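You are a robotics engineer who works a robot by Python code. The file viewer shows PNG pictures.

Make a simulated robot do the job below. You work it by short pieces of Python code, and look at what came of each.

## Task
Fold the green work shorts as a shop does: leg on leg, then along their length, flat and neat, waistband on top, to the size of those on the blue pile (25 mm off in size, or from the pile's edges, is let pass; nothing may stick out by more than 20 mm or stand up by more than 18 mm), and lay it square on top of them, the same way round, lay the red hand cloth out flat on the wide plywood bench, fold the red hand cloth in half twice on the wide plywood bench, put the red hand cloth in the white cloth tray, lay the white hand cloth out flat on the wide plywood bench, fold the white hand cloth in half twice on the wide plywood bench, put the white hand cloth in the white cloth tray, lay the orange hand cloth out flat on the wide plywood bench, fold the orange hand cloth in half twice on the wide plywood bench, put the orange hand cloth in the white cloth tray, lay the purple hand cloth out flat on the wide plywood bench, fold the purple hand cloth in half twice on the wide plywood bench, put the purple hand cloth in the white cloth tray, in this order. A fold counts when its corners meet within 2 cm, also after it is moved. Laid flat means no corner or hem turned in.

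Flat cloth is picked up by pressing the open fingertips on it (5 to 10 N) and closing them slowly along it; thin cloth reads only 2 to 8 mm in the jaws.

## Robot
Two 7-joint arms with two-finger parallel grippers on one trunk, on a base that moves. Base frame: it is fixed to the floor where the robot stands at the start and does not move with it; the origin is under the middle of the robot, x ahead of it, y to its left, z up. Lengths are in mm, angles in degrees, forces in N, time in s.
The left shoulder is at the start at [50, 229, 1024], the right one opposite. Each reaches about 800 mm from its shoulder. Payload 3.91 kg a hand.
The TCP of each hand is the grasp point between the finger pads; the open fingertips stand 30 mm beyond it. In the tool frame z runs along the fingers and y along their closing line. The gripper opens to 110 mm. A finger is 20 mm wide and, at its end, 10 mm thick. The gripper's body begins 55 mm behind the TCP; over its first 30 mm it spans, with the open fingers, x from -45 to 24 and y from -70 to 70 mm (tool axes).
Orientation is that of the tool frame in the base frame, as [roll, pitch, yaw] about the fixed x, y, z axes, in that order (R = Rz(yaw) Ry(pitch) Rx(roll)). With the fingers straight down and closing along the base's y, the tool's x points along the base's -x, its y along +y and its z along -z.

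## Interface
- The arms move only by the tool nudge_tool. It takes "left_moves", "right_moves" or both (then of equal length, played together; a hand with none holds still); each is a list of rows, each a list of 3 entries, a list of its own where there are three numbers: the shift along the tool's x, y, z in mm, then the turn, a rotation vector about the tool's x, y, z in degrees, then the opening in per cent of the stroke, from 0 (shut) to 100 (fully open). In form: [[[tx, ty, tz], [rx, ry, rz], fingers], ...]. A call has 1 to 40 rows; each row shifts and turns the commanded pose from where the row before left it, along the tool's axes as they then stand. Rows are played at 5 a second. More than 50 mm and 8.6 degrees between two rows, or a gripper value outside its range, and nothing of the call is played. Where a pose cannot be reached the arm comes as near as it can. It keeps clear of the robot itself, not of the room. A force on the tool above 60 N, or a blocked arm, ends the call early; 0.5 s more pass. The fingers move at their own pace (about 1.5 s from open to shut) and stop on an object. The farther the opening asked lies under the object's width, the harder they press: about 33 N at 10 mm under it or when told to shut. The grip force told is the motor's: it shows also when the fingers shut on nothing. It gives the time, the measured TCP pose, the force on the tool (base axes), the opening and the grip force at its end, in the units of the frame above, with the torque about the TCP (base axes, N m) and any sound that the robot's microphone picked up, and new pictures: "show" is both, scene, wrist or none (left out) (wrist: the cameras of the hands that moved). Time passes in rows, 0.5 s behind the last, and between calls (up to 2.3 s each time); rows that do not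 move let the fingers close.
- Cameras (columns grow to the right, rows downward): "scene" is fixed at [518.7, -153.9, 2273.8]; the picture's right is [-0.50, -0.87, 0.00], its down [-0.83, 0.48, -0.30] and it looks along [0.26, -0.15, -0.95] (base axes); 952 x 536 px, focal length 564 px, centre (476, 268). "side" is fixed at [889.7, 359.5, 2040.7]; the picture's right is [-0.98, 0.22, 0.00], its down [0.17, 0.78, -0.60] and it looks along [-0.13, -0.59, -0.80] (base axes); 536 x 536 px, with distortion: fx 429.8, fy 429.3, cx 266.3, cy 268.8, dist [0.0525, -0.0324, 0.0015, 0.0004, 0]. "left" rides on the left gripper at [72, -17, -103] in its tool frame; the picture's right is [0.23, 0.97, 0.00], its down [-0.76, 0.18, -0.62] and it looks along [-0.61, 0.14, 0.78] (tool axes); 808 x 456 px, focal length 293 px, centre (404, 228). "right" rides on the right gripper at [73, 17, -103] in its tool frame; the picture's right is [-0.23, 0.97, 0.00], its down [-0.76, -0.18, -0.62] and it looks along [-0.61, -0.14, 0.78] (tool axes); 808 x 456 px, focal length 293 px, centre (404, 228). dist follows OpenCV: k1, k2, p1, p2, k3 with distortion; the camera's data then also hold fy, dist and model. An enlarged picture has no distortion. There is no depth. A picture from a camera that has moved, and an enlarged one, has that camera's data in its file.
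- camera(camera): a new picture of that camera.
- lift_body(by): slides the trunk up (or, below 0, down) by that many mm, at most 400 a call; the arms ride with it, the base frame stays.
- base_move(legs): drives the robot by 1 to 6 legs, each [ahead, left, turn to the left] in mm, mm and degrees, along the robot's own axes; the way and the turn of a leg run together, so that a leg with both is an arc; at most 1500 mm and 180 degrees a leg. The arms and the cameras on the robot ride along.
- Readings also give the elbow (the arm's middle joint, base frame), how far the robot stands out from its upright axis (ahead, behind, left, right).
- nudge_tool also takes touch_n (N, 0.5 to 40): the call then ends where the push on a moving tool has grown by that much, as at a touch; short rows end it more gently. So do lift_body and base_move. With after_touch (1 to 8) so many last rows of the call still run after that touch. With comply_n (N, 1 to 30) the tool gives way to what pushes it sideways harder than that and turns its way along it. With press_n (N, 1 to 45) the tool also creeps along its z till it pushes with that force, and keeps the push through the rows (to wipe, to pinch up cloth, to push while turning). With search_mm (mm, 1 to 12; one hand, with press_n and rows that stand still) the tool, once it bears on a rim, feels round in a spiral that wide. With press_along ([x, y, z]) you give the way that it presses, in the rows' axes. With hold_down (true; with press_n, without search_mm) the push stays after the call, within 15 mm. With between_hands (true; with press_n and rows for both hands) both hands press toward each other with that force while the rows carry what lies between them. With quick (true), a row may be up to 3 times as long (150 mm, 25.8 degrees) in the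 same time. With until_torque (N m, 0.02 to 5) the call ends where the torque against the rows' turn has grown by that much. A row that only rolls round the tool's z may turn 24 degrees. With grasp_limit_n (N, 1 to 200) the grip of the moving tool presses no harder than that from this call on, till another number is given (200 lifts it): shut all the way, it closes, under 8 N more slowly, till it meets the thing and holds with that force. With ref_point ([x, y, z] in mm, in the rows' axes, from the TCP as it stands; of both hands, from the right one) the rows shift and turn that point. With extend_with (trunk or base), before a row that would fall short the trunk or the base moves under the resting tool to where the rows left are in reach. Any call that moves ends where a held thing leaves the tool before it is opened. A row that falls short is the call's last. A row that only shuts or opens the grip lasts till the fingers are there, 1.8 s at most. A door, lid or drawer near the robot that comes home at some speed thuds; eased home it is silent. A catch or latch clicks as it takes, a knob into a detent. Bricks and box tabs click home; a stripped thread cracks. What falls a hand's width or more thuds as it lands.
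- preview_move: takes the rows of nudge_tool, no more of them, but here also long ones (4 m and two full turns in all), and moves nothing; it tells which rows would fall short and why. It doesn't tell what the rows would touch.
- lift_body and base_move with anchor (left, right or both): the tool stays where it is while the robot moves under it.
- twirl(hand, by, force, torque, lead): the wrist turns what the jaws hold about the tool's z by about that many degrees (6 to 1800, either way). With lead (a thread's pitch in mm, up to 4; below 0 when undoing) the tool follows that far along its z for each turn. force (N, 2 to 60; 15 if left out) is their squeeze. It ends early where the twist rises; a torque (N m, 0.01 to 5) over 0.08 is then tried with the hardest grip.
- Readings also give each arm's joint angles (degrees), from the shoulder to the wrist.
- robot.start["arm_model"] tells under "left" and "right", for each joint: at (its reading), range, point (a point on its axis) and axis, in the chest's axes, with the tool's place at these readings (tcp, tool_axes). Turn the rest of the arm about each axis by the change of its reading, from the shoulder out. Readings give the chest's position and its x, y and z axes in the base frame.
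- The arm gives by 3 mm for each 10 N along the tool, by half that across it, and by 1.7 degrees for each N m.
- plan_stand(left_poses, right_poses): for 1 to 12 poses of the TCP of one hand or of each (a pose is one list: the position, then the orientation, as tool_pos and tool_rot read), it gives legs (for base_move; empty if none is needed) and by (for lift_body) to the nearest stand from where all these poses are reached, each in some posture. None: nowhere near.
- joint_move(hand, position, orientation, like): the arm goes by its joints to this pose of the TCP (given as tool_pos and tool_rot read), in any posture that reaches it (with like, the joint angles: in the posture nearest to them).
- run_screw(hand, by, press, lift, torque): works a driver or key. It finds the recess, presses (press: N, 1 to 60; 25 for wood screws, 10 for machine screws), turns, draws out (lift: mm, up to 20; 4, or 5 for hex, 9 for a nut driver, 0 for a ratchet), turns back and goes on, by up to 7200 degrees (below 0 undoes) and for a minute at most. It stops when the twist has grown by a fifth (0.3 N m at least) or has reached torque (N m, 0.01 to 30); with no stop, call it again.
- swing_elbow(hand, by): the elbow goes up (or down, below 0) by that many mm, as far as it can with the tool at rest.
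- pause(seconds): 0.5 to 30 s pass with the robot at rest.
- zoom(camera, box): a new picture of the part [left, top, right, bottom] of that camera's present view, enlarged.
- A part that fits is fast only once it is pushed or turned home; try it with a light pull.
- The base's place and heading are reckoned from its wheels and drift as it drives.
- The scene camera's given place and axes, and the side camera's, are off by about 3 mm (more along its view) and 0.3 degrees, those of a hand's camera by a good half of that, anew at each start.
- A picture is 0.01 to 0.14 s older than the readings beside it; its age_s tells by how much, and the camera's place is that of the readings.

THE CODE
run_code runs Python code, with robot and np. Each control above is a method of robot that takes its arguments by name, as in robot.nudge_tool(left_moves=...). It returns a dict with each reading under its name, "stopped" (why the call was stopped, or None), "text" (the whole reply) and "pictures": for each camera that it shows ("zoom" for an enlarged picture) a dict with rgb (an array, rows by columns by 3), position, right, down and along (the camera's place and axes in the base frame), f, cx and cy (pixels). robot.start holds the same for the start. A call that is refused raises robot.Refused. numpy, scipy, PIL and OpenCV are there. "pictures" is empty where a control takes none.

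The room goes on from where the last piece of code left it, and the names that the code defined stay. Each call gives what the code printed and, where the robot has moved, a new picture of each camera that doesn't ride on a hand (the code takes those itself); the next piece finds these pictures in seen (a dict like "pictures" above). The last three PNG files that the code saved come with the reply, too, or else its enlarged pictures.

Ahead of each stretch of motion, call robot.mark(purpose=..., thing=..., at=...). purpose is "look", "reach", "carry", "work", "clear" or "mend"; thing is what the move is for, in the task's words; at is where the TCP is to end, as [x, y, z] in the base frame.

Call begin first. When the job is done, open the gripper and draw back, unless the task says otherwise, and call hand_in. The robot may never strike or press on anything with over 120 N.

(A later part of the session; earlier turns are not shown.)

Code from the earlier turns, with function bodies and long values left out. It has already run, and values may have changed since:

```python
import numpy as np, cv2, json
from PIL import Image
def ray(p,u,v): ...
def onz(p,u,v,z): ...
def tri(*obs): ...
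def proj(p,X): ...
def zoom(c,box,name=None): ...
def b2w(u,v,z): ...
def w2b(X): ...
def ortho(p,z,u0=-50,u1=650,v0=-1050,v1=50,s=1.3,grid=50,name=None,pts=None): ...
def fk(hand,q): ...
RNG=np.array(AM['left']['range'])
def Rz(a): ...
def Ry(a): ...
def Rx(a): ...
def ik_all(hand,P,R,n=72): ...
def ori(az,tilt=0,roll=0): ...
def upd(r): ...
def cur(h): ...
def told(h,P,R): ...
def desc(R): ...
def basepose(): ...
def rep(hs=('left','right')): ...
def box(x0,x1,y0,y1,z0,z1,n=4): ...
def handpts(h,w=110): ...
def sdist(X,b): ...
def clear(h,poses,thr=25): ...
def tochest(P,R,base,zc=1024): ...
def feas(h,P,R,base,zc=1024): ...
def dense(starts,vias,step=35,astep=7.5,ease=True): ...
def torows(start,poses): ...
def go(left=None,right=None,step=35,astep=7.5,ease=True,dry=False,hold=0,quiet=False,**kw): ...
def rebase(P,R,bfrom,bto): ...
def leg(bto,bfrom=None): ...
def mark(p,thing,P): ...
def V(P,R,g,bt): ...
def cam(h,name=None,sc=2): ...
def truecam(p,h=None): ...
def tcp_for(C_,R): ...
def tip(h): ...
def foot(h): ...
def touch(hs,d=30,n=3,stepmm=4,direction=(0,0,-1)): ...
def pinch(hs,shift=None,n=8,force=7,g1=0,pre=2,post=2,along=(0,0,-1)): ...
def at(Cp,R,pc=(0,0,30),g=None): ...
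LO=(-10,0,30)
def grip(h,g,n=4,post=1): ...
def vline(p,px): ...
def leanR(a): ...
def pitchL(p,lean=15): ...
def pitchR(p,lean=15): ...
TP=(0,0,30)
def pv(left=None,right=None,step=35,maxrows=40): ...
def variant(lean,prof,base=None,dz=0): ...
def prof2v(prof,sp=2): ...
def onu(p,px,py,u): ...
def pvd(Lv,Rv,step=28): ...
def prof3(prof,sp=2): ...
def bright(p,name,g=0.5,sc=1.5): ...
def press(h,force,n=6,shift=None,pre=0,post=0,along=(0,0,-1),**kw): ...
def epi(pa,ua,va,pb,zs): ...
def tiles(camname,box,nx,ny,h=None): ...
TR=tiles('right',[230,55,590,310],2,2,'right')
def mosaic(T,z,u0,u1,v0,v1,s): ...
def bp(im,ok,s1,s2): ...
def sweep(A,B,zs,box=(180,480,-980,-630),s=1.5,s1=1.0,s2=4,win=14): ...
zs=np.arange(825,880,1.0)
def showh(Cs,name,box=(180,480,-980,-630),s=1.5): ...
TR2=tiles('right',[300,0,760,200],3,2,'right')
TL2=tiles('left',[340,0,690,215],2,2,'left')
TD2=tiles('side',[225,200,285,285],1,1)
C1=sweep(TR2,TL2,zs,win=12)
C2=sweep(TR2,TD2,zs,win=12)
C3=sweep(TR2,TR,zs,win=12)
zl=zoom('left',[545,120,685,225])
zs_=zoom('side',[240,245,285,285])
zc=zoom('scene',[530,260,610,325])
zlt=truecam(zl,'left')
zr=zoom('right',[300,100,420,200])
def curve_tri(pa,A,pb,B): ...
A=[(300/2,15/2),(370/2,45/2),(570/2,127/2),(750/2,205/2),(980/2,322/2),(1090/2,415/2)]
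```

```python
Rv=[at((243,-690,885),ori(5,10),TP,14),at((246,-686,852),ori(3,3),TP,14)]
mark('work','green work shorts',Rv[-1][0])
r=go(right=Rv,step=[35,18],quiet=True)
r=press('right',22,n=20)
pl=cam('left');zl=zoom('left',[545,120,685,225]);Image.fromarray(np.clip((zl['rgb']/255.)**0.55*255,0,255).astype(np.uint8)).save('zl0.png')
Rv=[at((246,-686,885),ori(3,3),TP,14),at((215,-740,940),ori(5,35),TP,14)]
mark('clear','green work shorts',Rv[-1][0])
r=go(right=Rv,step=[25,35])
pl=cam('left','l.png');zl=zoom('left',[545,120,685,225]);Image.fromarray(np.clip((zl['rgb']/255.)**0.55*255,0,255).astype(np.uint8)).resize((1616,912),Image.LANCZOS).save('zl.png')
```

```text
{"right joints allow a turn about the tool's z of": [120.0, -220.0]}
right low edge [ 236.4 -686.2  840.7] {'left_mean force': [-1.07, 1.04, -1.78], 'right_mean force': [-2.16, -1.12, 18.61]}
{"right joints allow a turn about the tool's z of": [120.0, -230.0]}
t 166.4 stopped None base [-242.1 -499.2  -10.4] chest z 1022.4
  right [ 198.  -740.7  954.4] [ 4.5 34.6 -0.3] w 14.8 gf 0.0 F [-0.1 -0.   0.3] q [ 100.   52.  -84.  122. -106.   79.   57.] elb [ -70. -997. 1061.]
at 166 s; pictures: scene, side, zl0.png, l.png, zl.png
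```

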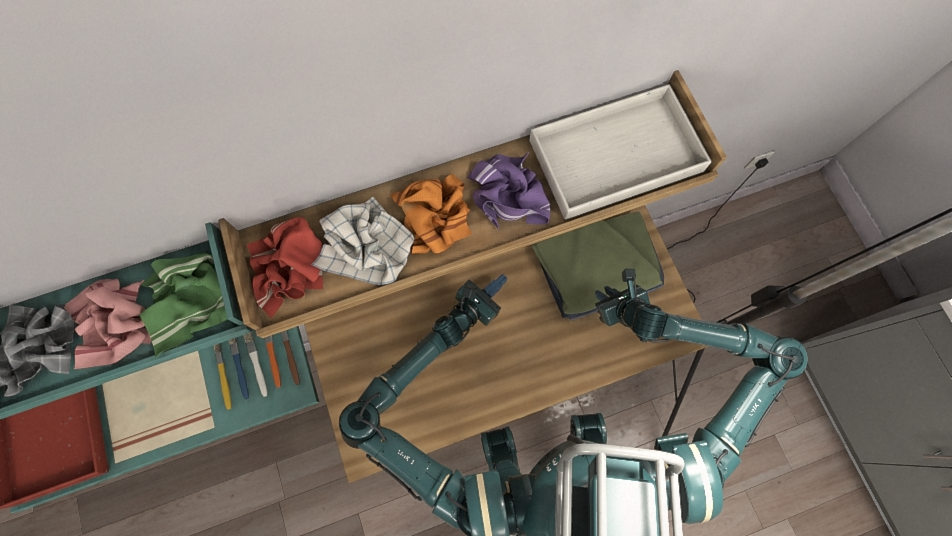

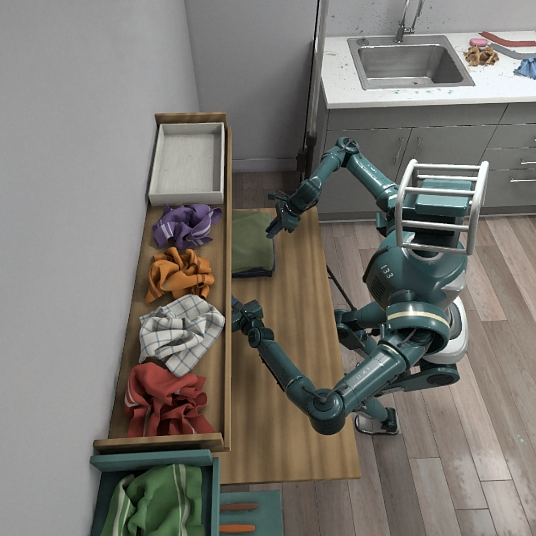

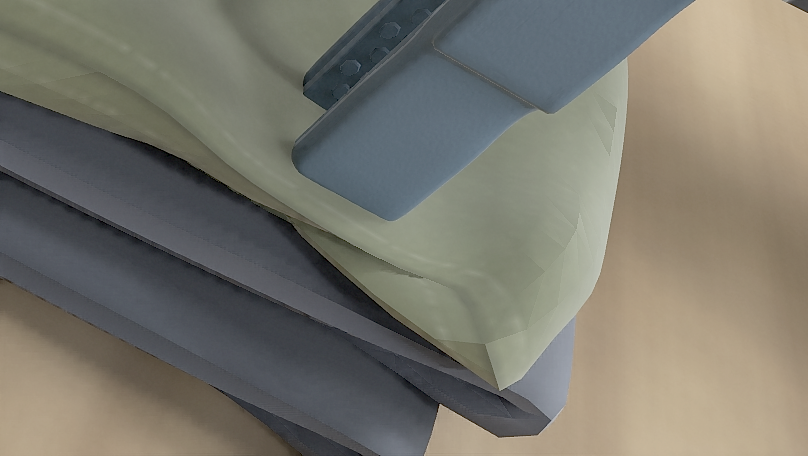

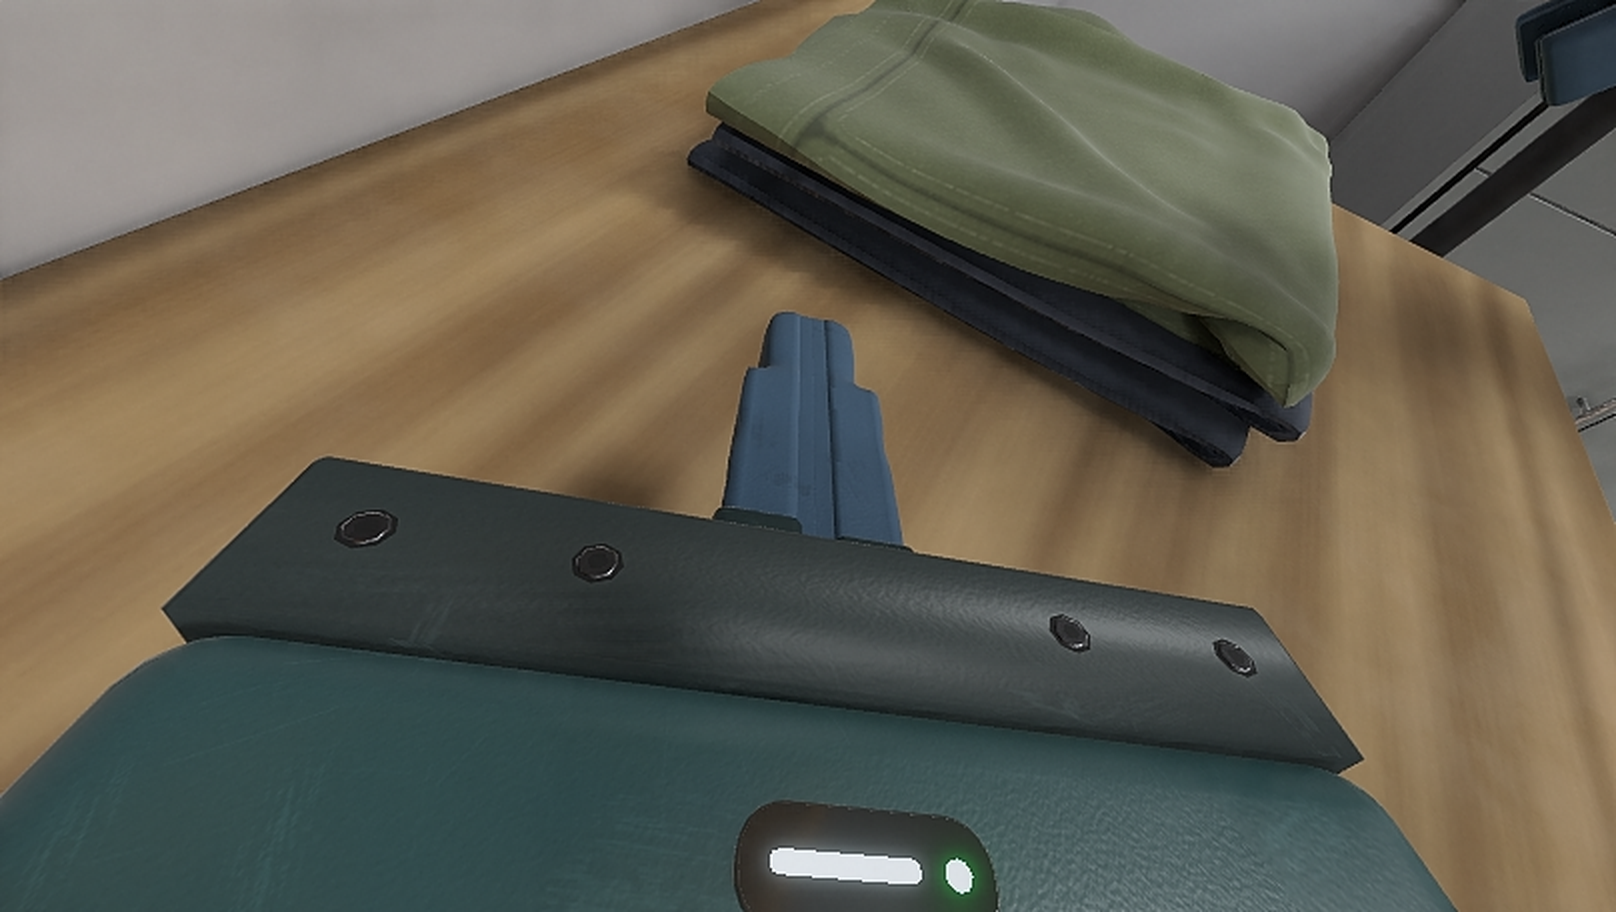

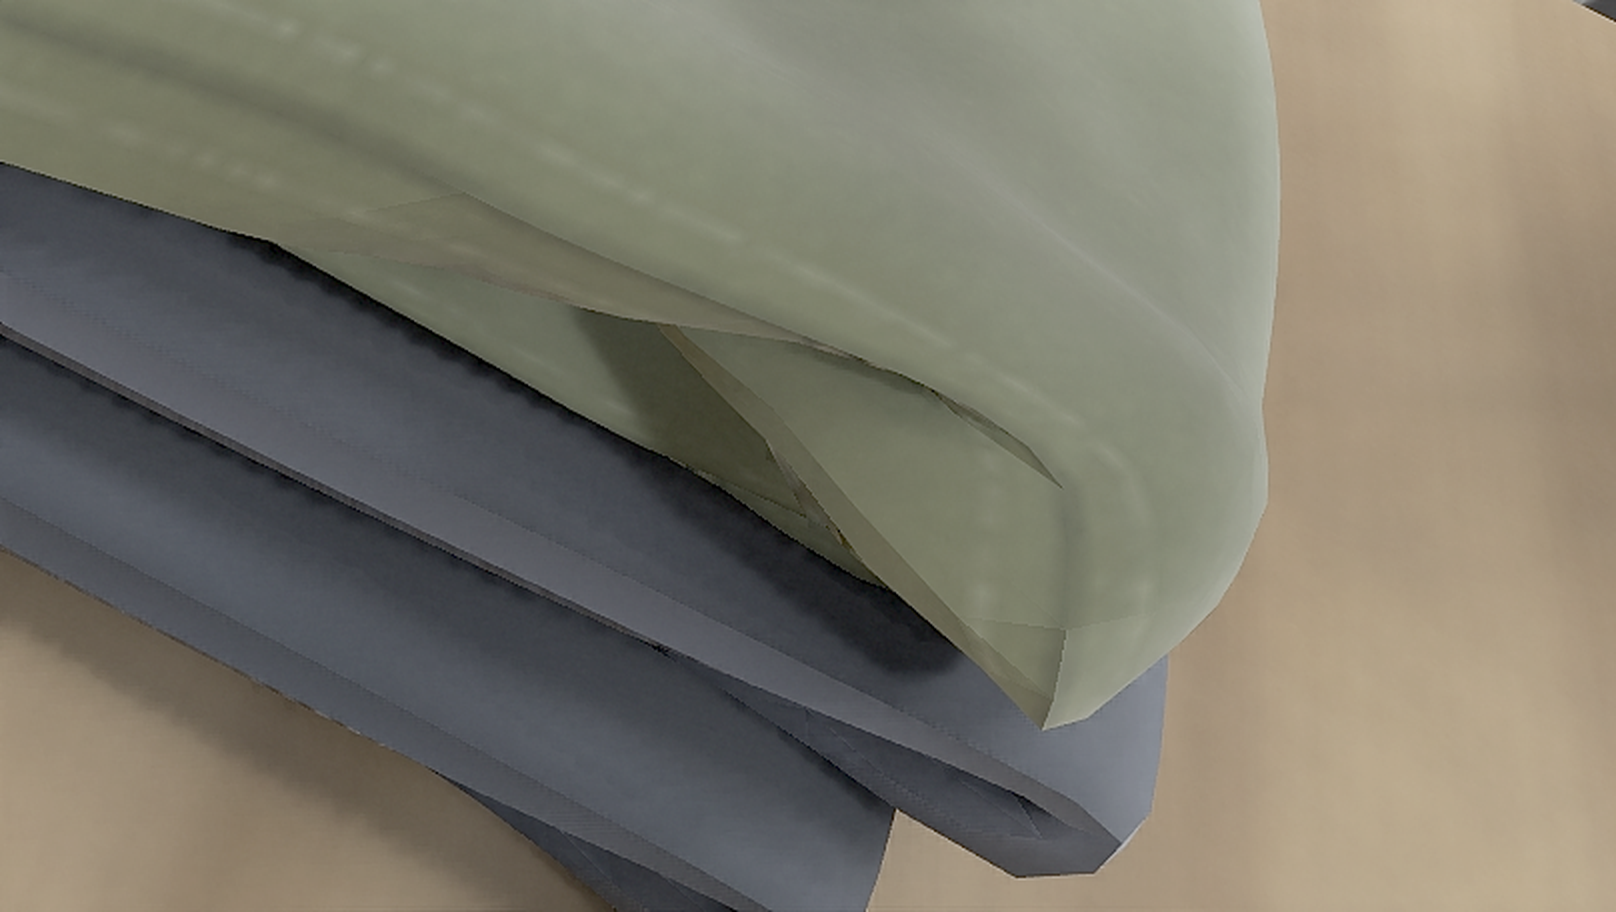

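```python
zc=zoom('scene',[235,205,345,325]);zs_=zoom('side',[115,350,220,450])
def gam(im,g=0.7): return np.clip((im/255.)**g*255,0,255).astype(np.uint8)
def sv(p,name,sc=2,g=0.75):
    im=p['rgb'] if isinstance(p,dict) else p
    Image.fromarray(gam(im,g)).resize((int(im.shape[1]*sc),int(im.shape[0]*sc)),Image.LANCZOS).save(name)
sv(zc,'zc.png');sv(zs_,'zs.png')
sv(zoom('scene',[0,330,330,516]),'zt.png',1.5)
```

```text
at 166 s; pictures: zc.png, zs.png, zt.png
```

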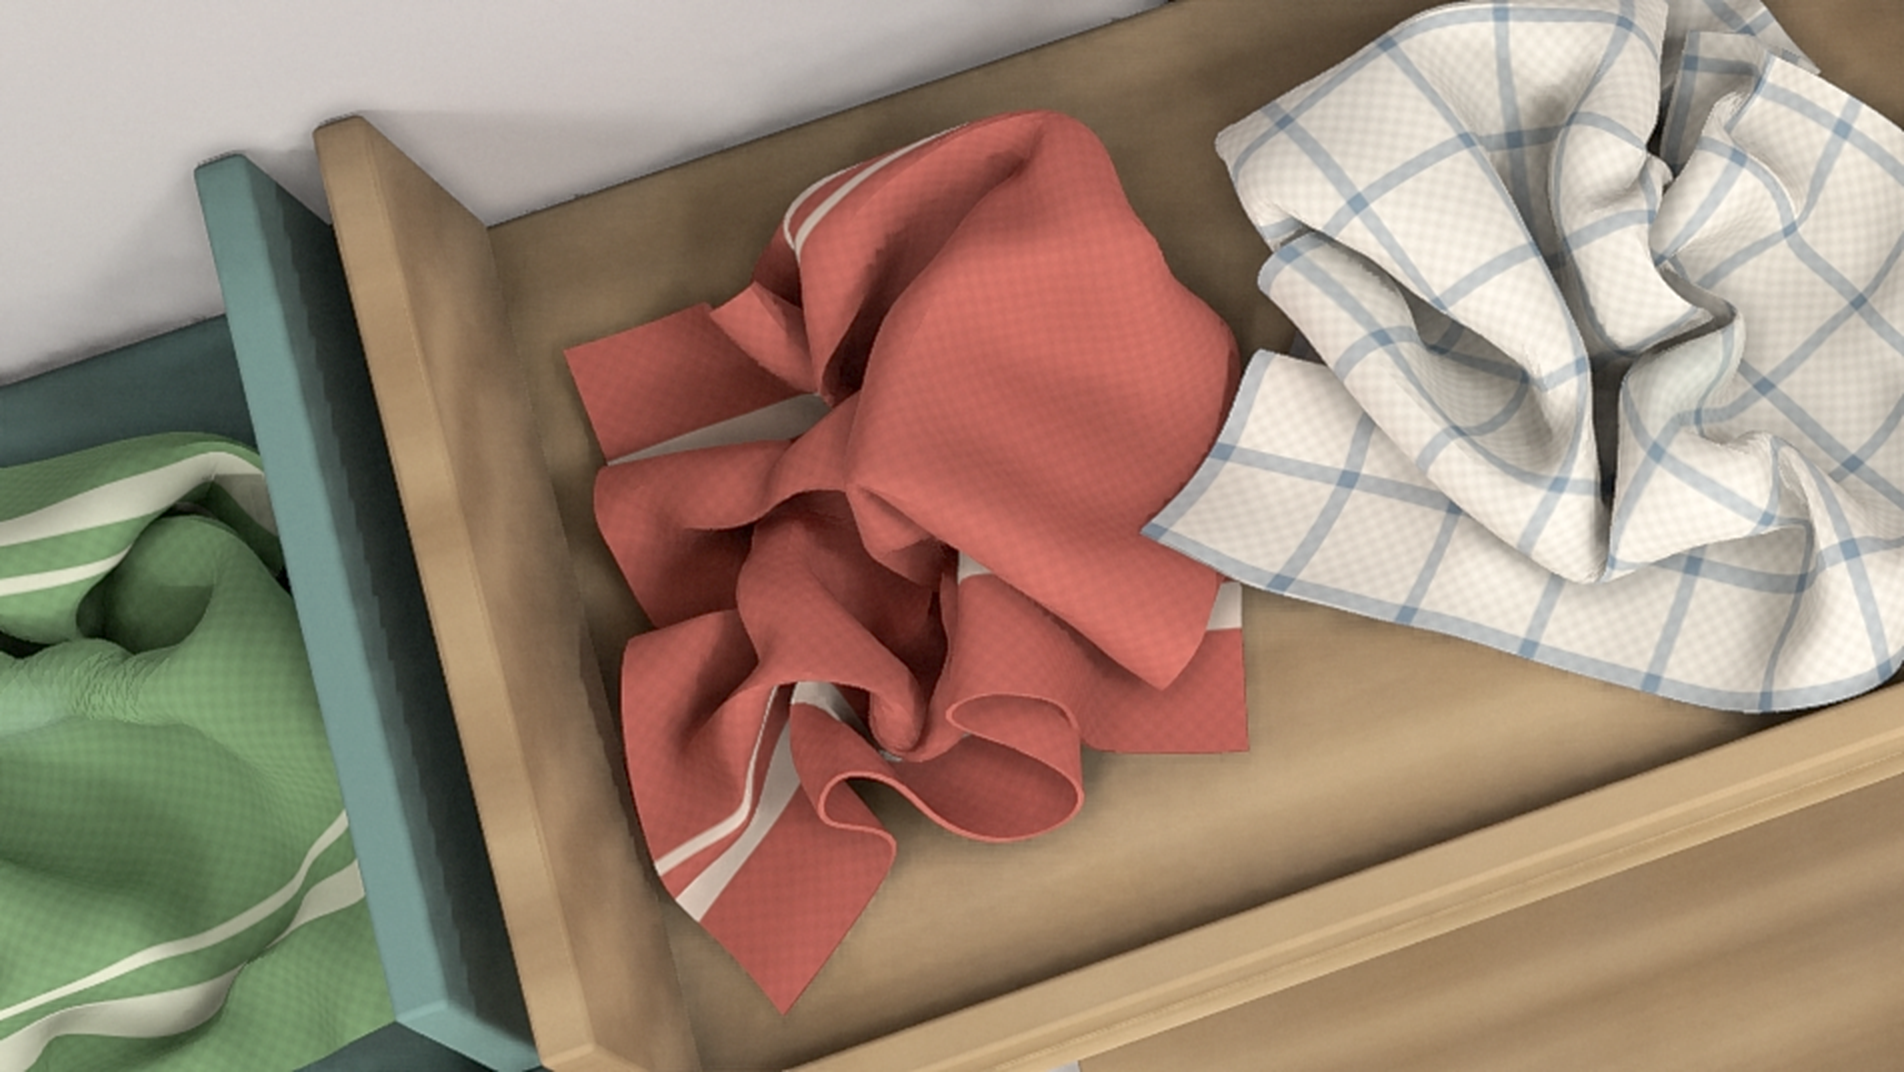

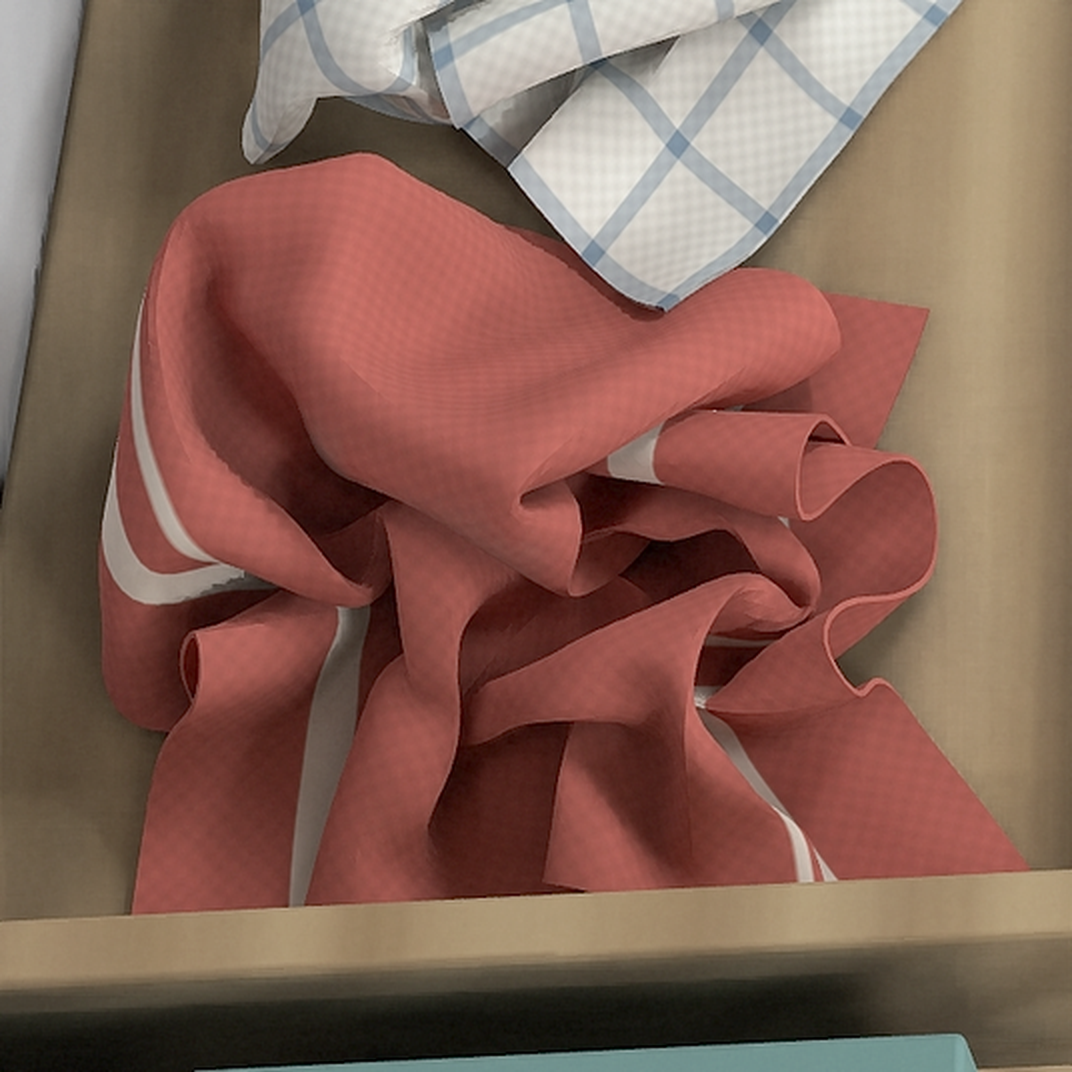

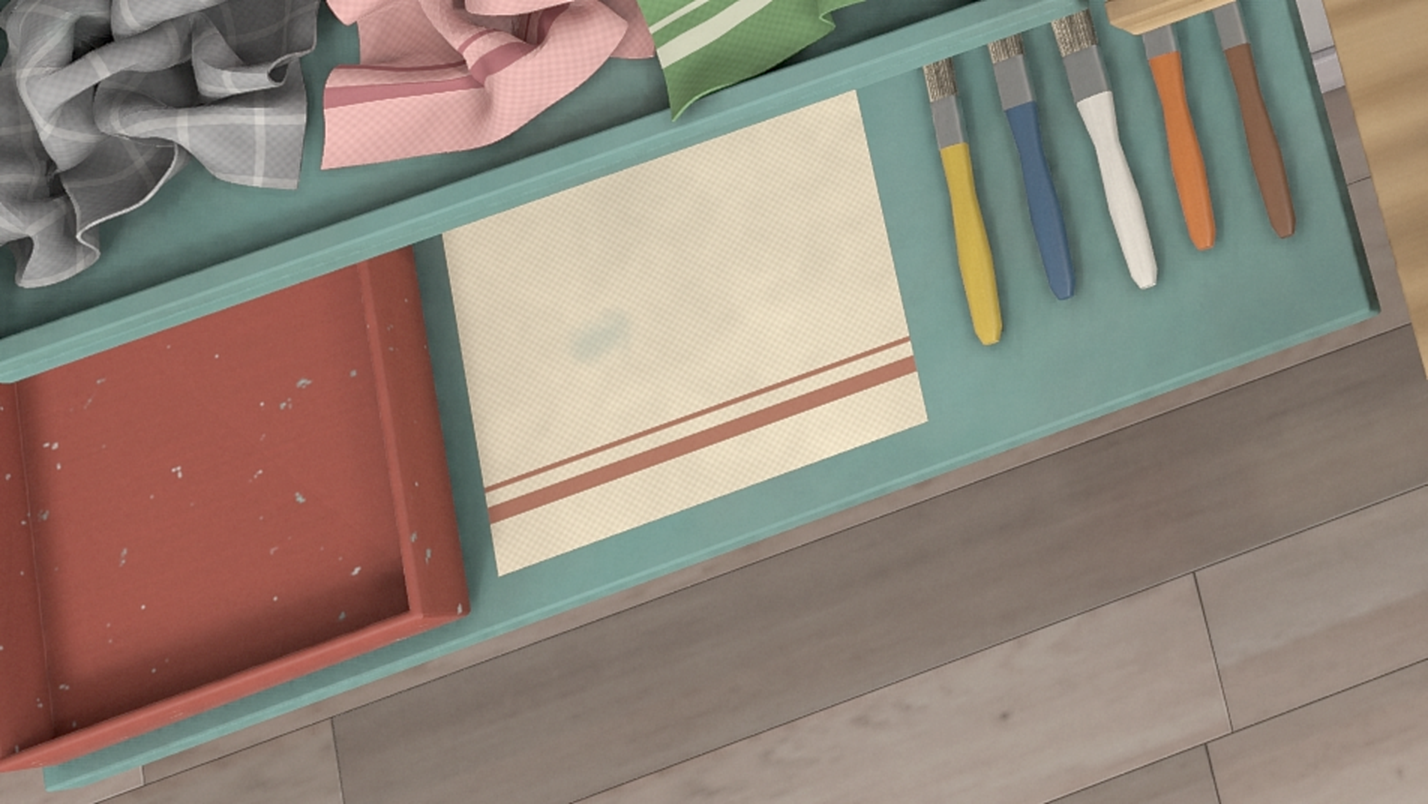

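```python
ZC={};ZS={}
ZC['red']=zc;ZS['red']=zs_
ZC['white']=zoom('scene',[300,190,430,295]);ZS['white']=zoom('side',[130,285,232,385])
ZC['orange']=zoom('scene',[380,168,485,262]);ZS['orange']=zoom('side',[140,235,225,320])
ZC['purple']=zoom('scene',[455,145,565,235]);ZS['purple']=zoom('side',[145,190,228,270])
for k in('white','orange','purple'):
    a=cv2.resize(gam(ZC[k]['rgb'],0.8),None,fx=1.4,fy=1.4,interpolation=cv2.INTER_CUBIC);b=cv2.resize(gam(ZS[k]['rgb'],0.8),None,fx=1.4,fy=1.4,interpolation=cv2.INTER_CUBIC)
    Image.fromarray(np.hstack([a,b])).save(k+'.png')
```

```text
at 166 s; pictures: none, as the robot has not moved
```

```python
import os
print(os.getcwd(),[f for f in os.listdir('.') if f.endswith('png')][:50])
for k in('white','orange','purple'):
    a=cv2.resize(gam(ZC[k]['rgb'],0.8),None,fx=1.4,fy=1.4,interpolation=cv2.INTER_CUBIC);b=cv2.resize(gam(ZS[k]['rgb'],0.8),None,fx=1.4,fy=1.4,interpolation=cv2.INTER_CUBIC)
    print(a.shape,b.shape)
    Image.fromarray(np.hstack([a,b])).resize((1900,int(1900*a.shape[0]/(a.shape[1]+b.shape[1]))),Image.LANCZOS).save('c_'+k+'.png')
```

```text
/workdir/runs/start0 ['r.png', 'a.png', 'white.png', 'orange.png', 'c.png', 's.png', 'h.png', 'l.png', 'zt.png', 'zl0.png', 'zr.png', 'left.png', 'zl.png', 'zs.png', 'zc.png', 'm.png', 'b.png', 'right.png', 'purple.png']
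(750, 1333, 3) (750, 750, 3)
(750, 1333, 3) (750, 750, 3)
(750, 1333, 3) (750, 750, 3)
at 166 s; pictures: c_white.png, c_orange.png, c_purple.png
```

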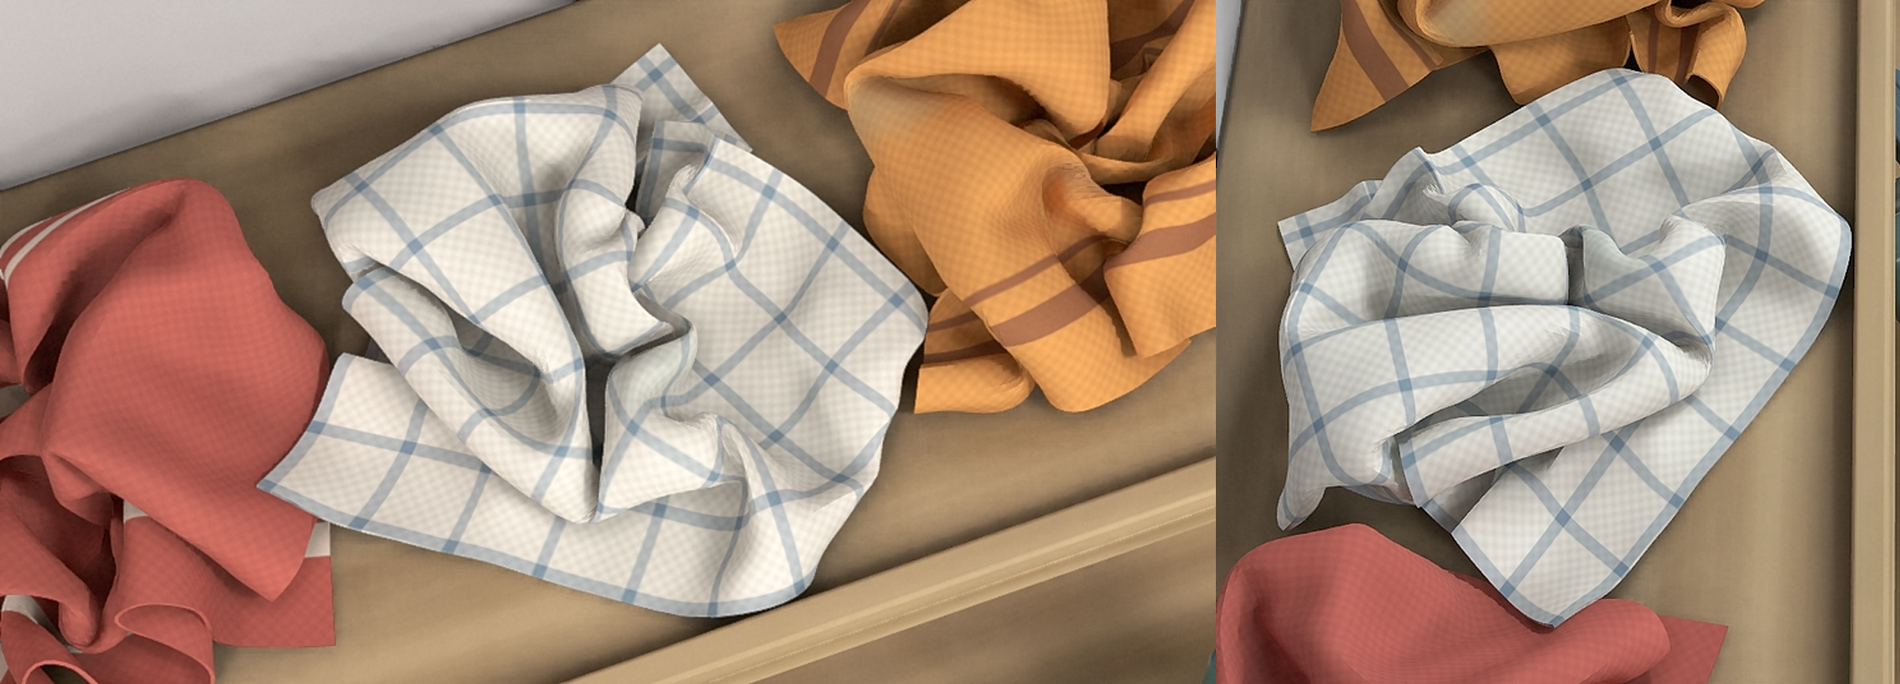

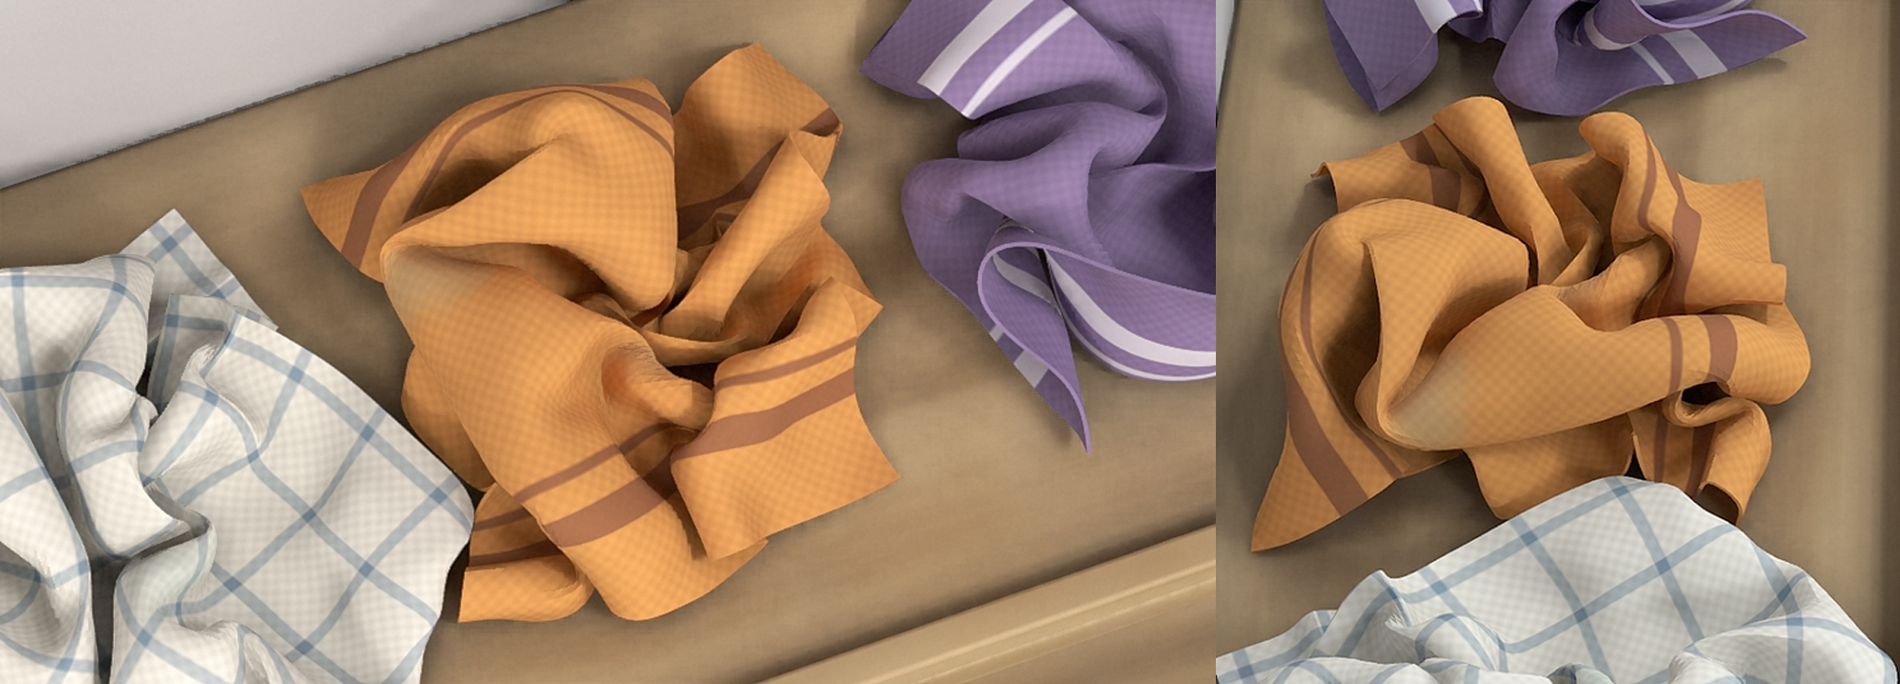

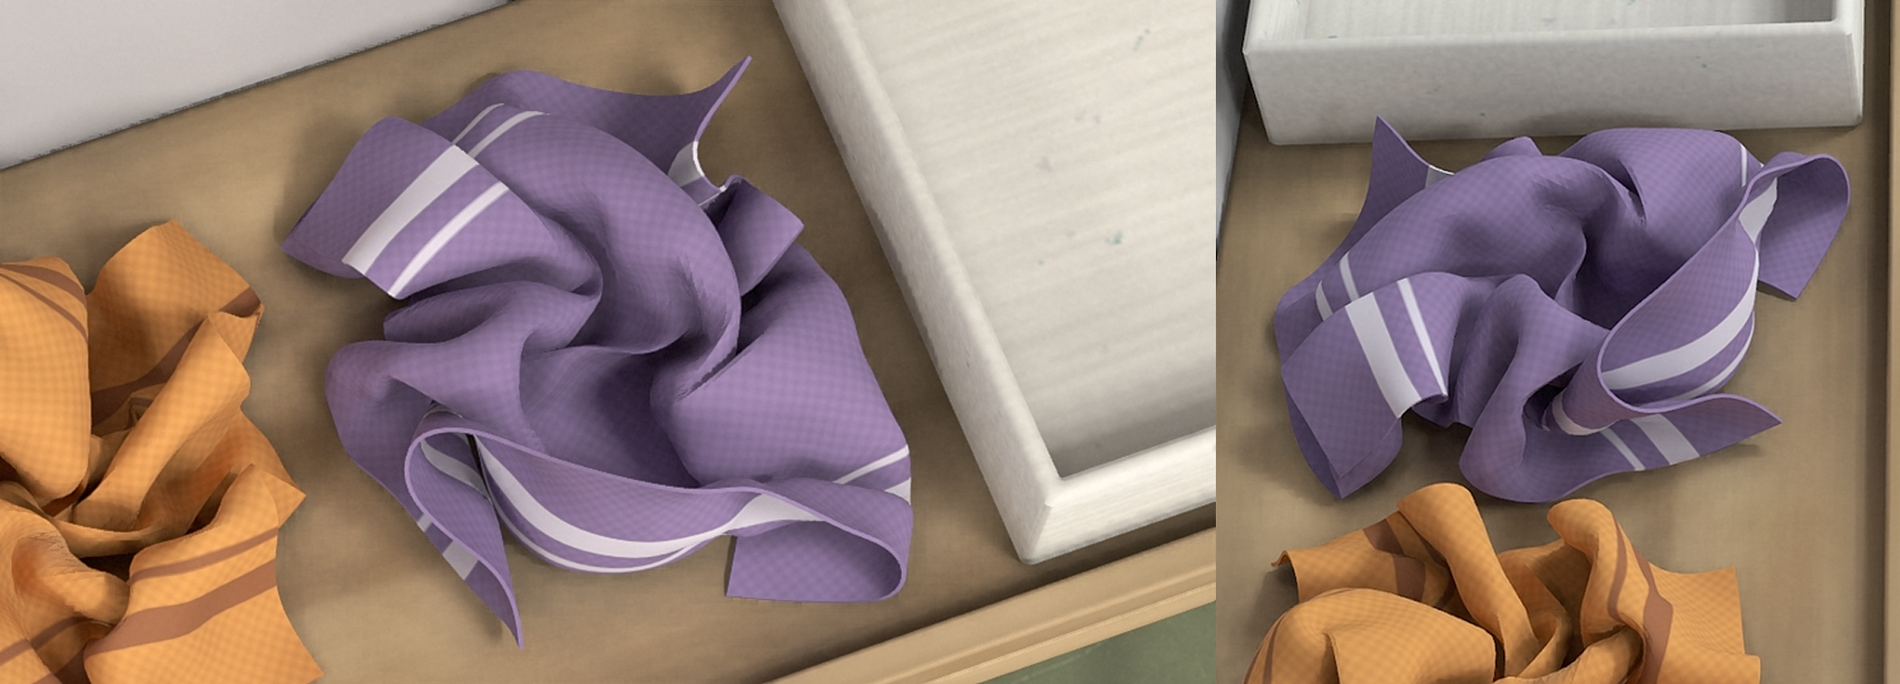

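```python
c=ZC['red'];s=ZS['red']
def T2(a,b,c=c,s=s,sc=2):
    X,e=tri((c,a[0]/sc,a[1]/sc),(s,b[0]/sc,b[1]/sc));return w2b(X).round(1),e
print('B',T2((1248,750),(929,309)))
print('white corner',T2((1140,531),(667,311)))
for nm,a,b in [('loop1',(948,715),(805,518)),('loop0',(1075,720),(830,422)),('loop2',(1083,795),(915,462)),('loop3',(865,773),(840,603)),('loop4',(821,812),(828,655)),('loop5',(893,850),(880,682)),('stripe',(958,580),(660,480))]: print(nm,T2(a,b))
for z in(1155,1165): print(z,'A',w2b(onz(c,783/2,1012/2,z)).round(1),'B',w2b(onz(c,1248/2,750/2,z)).round(1),'Bs',w2b(onz(s,929/2,309/2,z)).round(1),'C',w2b(onz(c,565/2,350/2,z)).round(1))
hem=[(783,1012),(840,935),(885,875),(893,850),(880,832),(835,823),(821,812),(830,785),(865,773),(900,787),(945,828),(1000,842),(1060,825),(1083,795),(1060,770),(1000,745),(958,728),(948,715),(965,700),(1020,694),(1065,706),(1078,725),(1090,745),(1110,751),(1248,750)]
P=np.array([w2b(onz(c,x/2,y/2,1175)) for x,y in hem]);print('hem plan length',np.linalg.norm(np.diff(P,axis=0),axis=1).sum())
print(RNG)
ortho(c,1160,310,560,-200,20,4,20,'a.png');
```

```text
B (array([ 371.2, -137.1, 1163.4]), [0.5, 0.5])
white corner (array([ 422.6, -131.1, 1182.5]), [0.7, 0.7])
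loop1 (array([ 390.5,  -81.8, 1194.4]), [1.1, 1.1])
loop0 (array([ 386.7, -105.8, 1180.7]), [0.9, 0.9])
loop2 (array([ 371.5, -100.8, 1171.4]), [0.1, 0.1])
loop3 (array([ 382. ,  -62.5, 1199.8]), [1.0, 1.0])
loop4 (array([ 380.8,  -51.7, 1198. ]), [2.5, 2.5])
loop5 (array([ 376. ,  -56.8, 1168.4]), [1.0, 1.0])
stripe (array([ 420.2,  -91.4, 1193.4]), [1.6, 1.6])
1155 A [ 351.5  -20.5 1155. ] B [ 374.7 -135.8 1155. ] Bs [ 371.8 -140.5 1155. ] C [ 524.4  -10.7 1155. ]
1165 A [ 348.2  -23.3 1165. ] B [ 371.2 -137.6 1165. ] Bs [ 370.5 -136.2 1165. ] C [ 519.5  -13.5 1165. ]
hem plan length 249.50343804447112
[[ -66.  170.]
 [ -23.  147.]
 [-147.  147.]
 [   2.  144.]
 [-164.  164.]
 [-115.  115.]
 [-172.  172.]]
at 166 s; pictures: a.png
```

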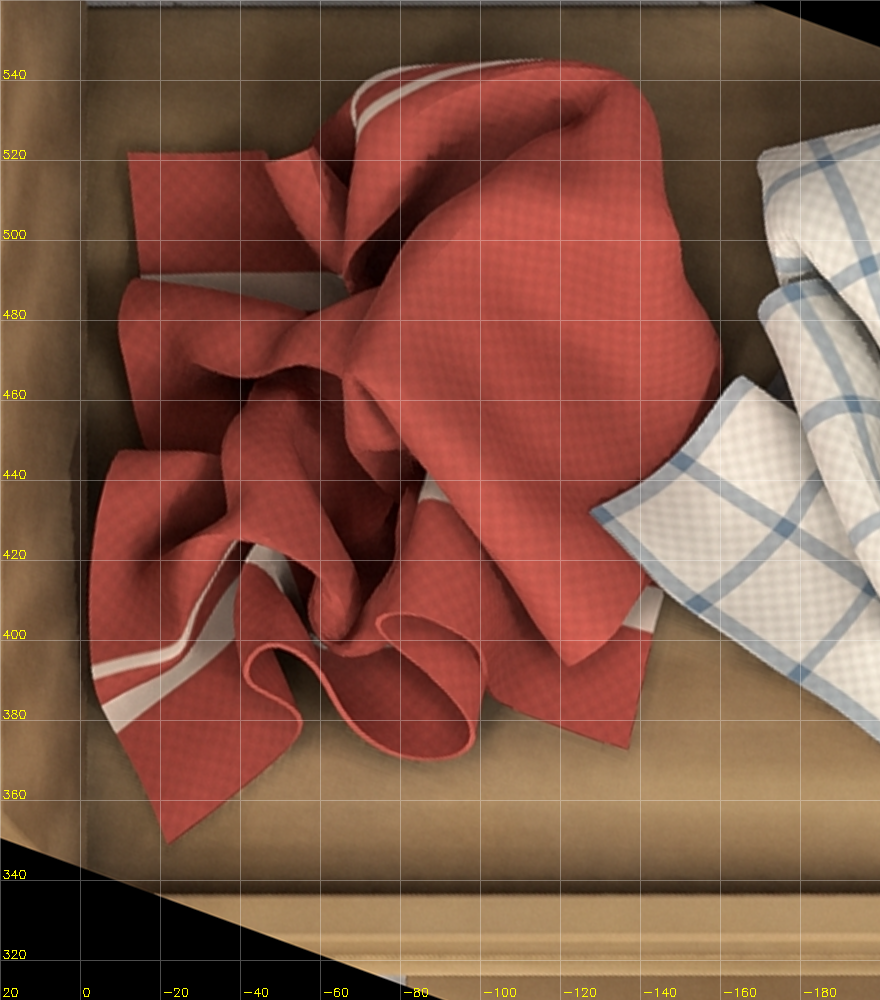

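```python
def fs(h,P,R,base,zc):
    Pc,Rc=tochest(P,R,base,zc);s=ik_all(h,Pc,Rc,24)
    d=np.linalg.norm(Pc-Rc[:,2]*190-[50,229*(1 if h=='left' else -1),0])
    if not s: return 'NO/%d'%d
    m=[np.minimum(q-RNG[:,0],RNG[:,1]-q)[[0,1,2,4,5,6]].min() for sw,q,e,_ in s]
    return '%d/%d'%(max(m),d)
vc=-260
poses=[('A','left',at((371,-28,1156),ori(8,45),LO)),('B','right',at((391,-126,1156),ori(25,45),LO)),
('hangL','left',at((230,vc+130,1200),ori(-40,45))),('hangR','right',at((230,vc-130,1200),ori(40,45))),
('inL','left',at((370,vc+130,1085),ori(-30,70))),('inR','right',at((370,vc-130,1085),ori(30,70))),
('endL','left',at((50,vc+130,805),ori(-40,40))),('endR','right',at((50,vc-130,805),ori(40,40))),
('midL','left',at((185,vc+130,805),ori(0,0,90))),('midL2','left',at((185,vc+130,805),ori(-90,20))),('midR2','right',at((185,vc-130,805),ori(90,20))),
('tray','right',at((440,-760,1165),ori(0,25)))]
for base,zc in [((-300,-260,0),1200),((-300,-260,0),1120),((-260,-260,0),1200),((-340,-260,0),1200),((-300,-200,0),1200),((-280,-260,10),1200)]:
    print(base,zc,{n:fs(h,P,R,base,zc) for n,h,(P,R,g) in poses})
```

```text
(-300, -260, 0) 1200 {'A': '42/488', 'B': '7/600', 'hangL': '54/392', 'hangR': '54/392', 'inL': '40/442', 'inR': '40/442', 'endL': '47/296', 'endR': '47/296', 'midL': '40/479', 'midL2': '55/474', 'midR2': '55/474', 'tray': 'NO/675'}
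(-300, -260, 0) 1120 {'A': '40/514', 'B': 'NO/621', 'hangL': '46/430', 'hangR': '46/430', 'inL': '41/442', 'inR': '41/442', 'endL': '44/241', 'endR': '44/241', 'midL': '36/456', 'midL2': '49/448', 'midR2': '49/448', 'tray': 'NO/699'}
(-260, -260, 0) 1200 {'A': '38/450', 'B': '16/567', 'hangL': '53/356', 'hangR': '53/356', 'inL': '48/402', 'inR': '48/402', 'endL': '51/272', 'endR': '51/272', 'midL': '40/443', 'midL2': '54/438', 'midR2': '54/438', 'tray': 'NO/640'}
(-340, -260, 0) 1200 {'A': '45/527', 'B': 'NO/634', 'hangL': '55/429', 'hangR': '55/429', 'inL': '38/482', 'inR': '38/482', 'endL': '42/324', 'endR': '42/324', 'midL': '40/515', 'midL2': '54/511', 'midR2': '54/511', 'tray': 'NO/711'}
(-300, -200, 0) 1200 {'A': '42/494', 'B': '21/572', 'hangL': '52/397', 'hangR': '49/397', 'inL': '51/446', 'inR': '44/447', 'endL': '47/304', 'endR': '45/301', 'midL': '40/495', 'midL2': '52/481', 'midR2': '54/475', 'tray': 'NO/702'}
(-280, -260, 10) 1200 {'A': '44/509', 'B': '30/545', 'hangL': '55/411', 'hangR': '40/339', 'inL': '38/463', 'inR': '49/384', 'endL': '41/310', 'endR': '48/262', 'midL': '39/498', 'midL2': '49/493', 'midR2': '57/420', 'tray': 'NO/629'}
at 166 s; pictures: none, as the robot has not moved
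```

```python
b0=basepose();b1=np.array([-275,-230,0.]);dz=178
def pre(pose,b0,b1,dz):
    P,R=rebase(pose[0],pose[1],b0,b1);return (P-[0,0,dz],R,pose[2])
Lf=at((205,-20,1250),ori(0,50),TP,20);Rf=at((225,-235,1250),ori(25,50),TP,22)
Lp=pre(Lf,b0,b1,dz);Rp=pre(Rf,b0,b1,dz);print(Lp[0],desc(Lp[1]),Rp[0],desc(Rp[1]))
Lv=[at((275,-470,920),ori(-45,62),TP,8),Lp];Rv=[((Rp[0]+cur('right')[0])/2,ori(10,42),18),Rp]
D=go(Lv,Rv,dry=True)
print(leg(b1))
```

```text
[ 245.3 -375.1 1091.3] [-10.4  50.   -0. ] [ 226.6 -600.1 1091.3] [14.6 50.   0. ]
rows 10 {'left': {}, 'right': {}}
every row is in reach
[-57.251584457431534, 265.42770362299336, 10.4]
at 166 s; pictures: scene, side
```

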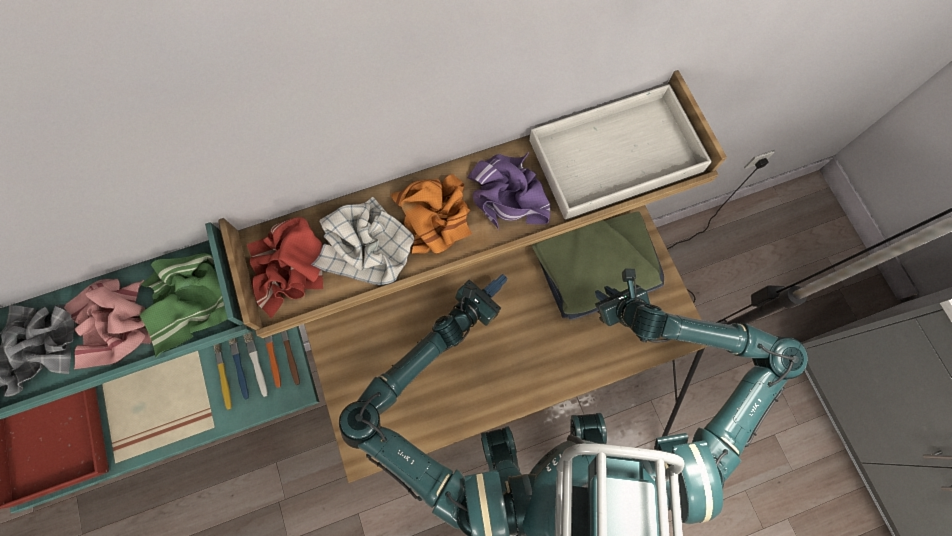

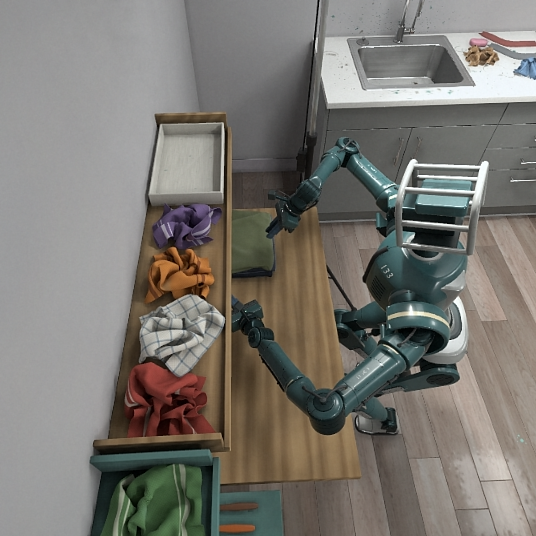

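```python
mark('reach','red hand cloth',Rf[0])
r=go(Lv,Rv)
pr=cam('right','r.png');pl=cam('left','l.png')
```

```text
{"left joints allow a turn about the tool's z of": [240.0, -110.0], "right joints allow a turn about the tool's z of": [130.0, -230.0]}
t 168.9 stopped None base [-242.1 -499.2  -10.4] chest z 1022.4
  left [ 244.8 -374.7 1091. ] [-10.9  49.9  -0.3] w 21.3 gf 0.0 F [-1.2 -0.3 -2.1] q [ 116.   58.  -78.  124. -105.   90.   64.] elb [  56.  -62. 1103.]
  right [ 226.3 -599.8 1090.7] [14.6 49.9  0.1] w 23.8 gf 0.0 F [0.3 0.2 0.2] q [ 111.   29.  -76.  111. -107.   80.   61.] elb [   3. -912. 1128.]
at 169 s; pictures: scene, side, r.png, l.png
```

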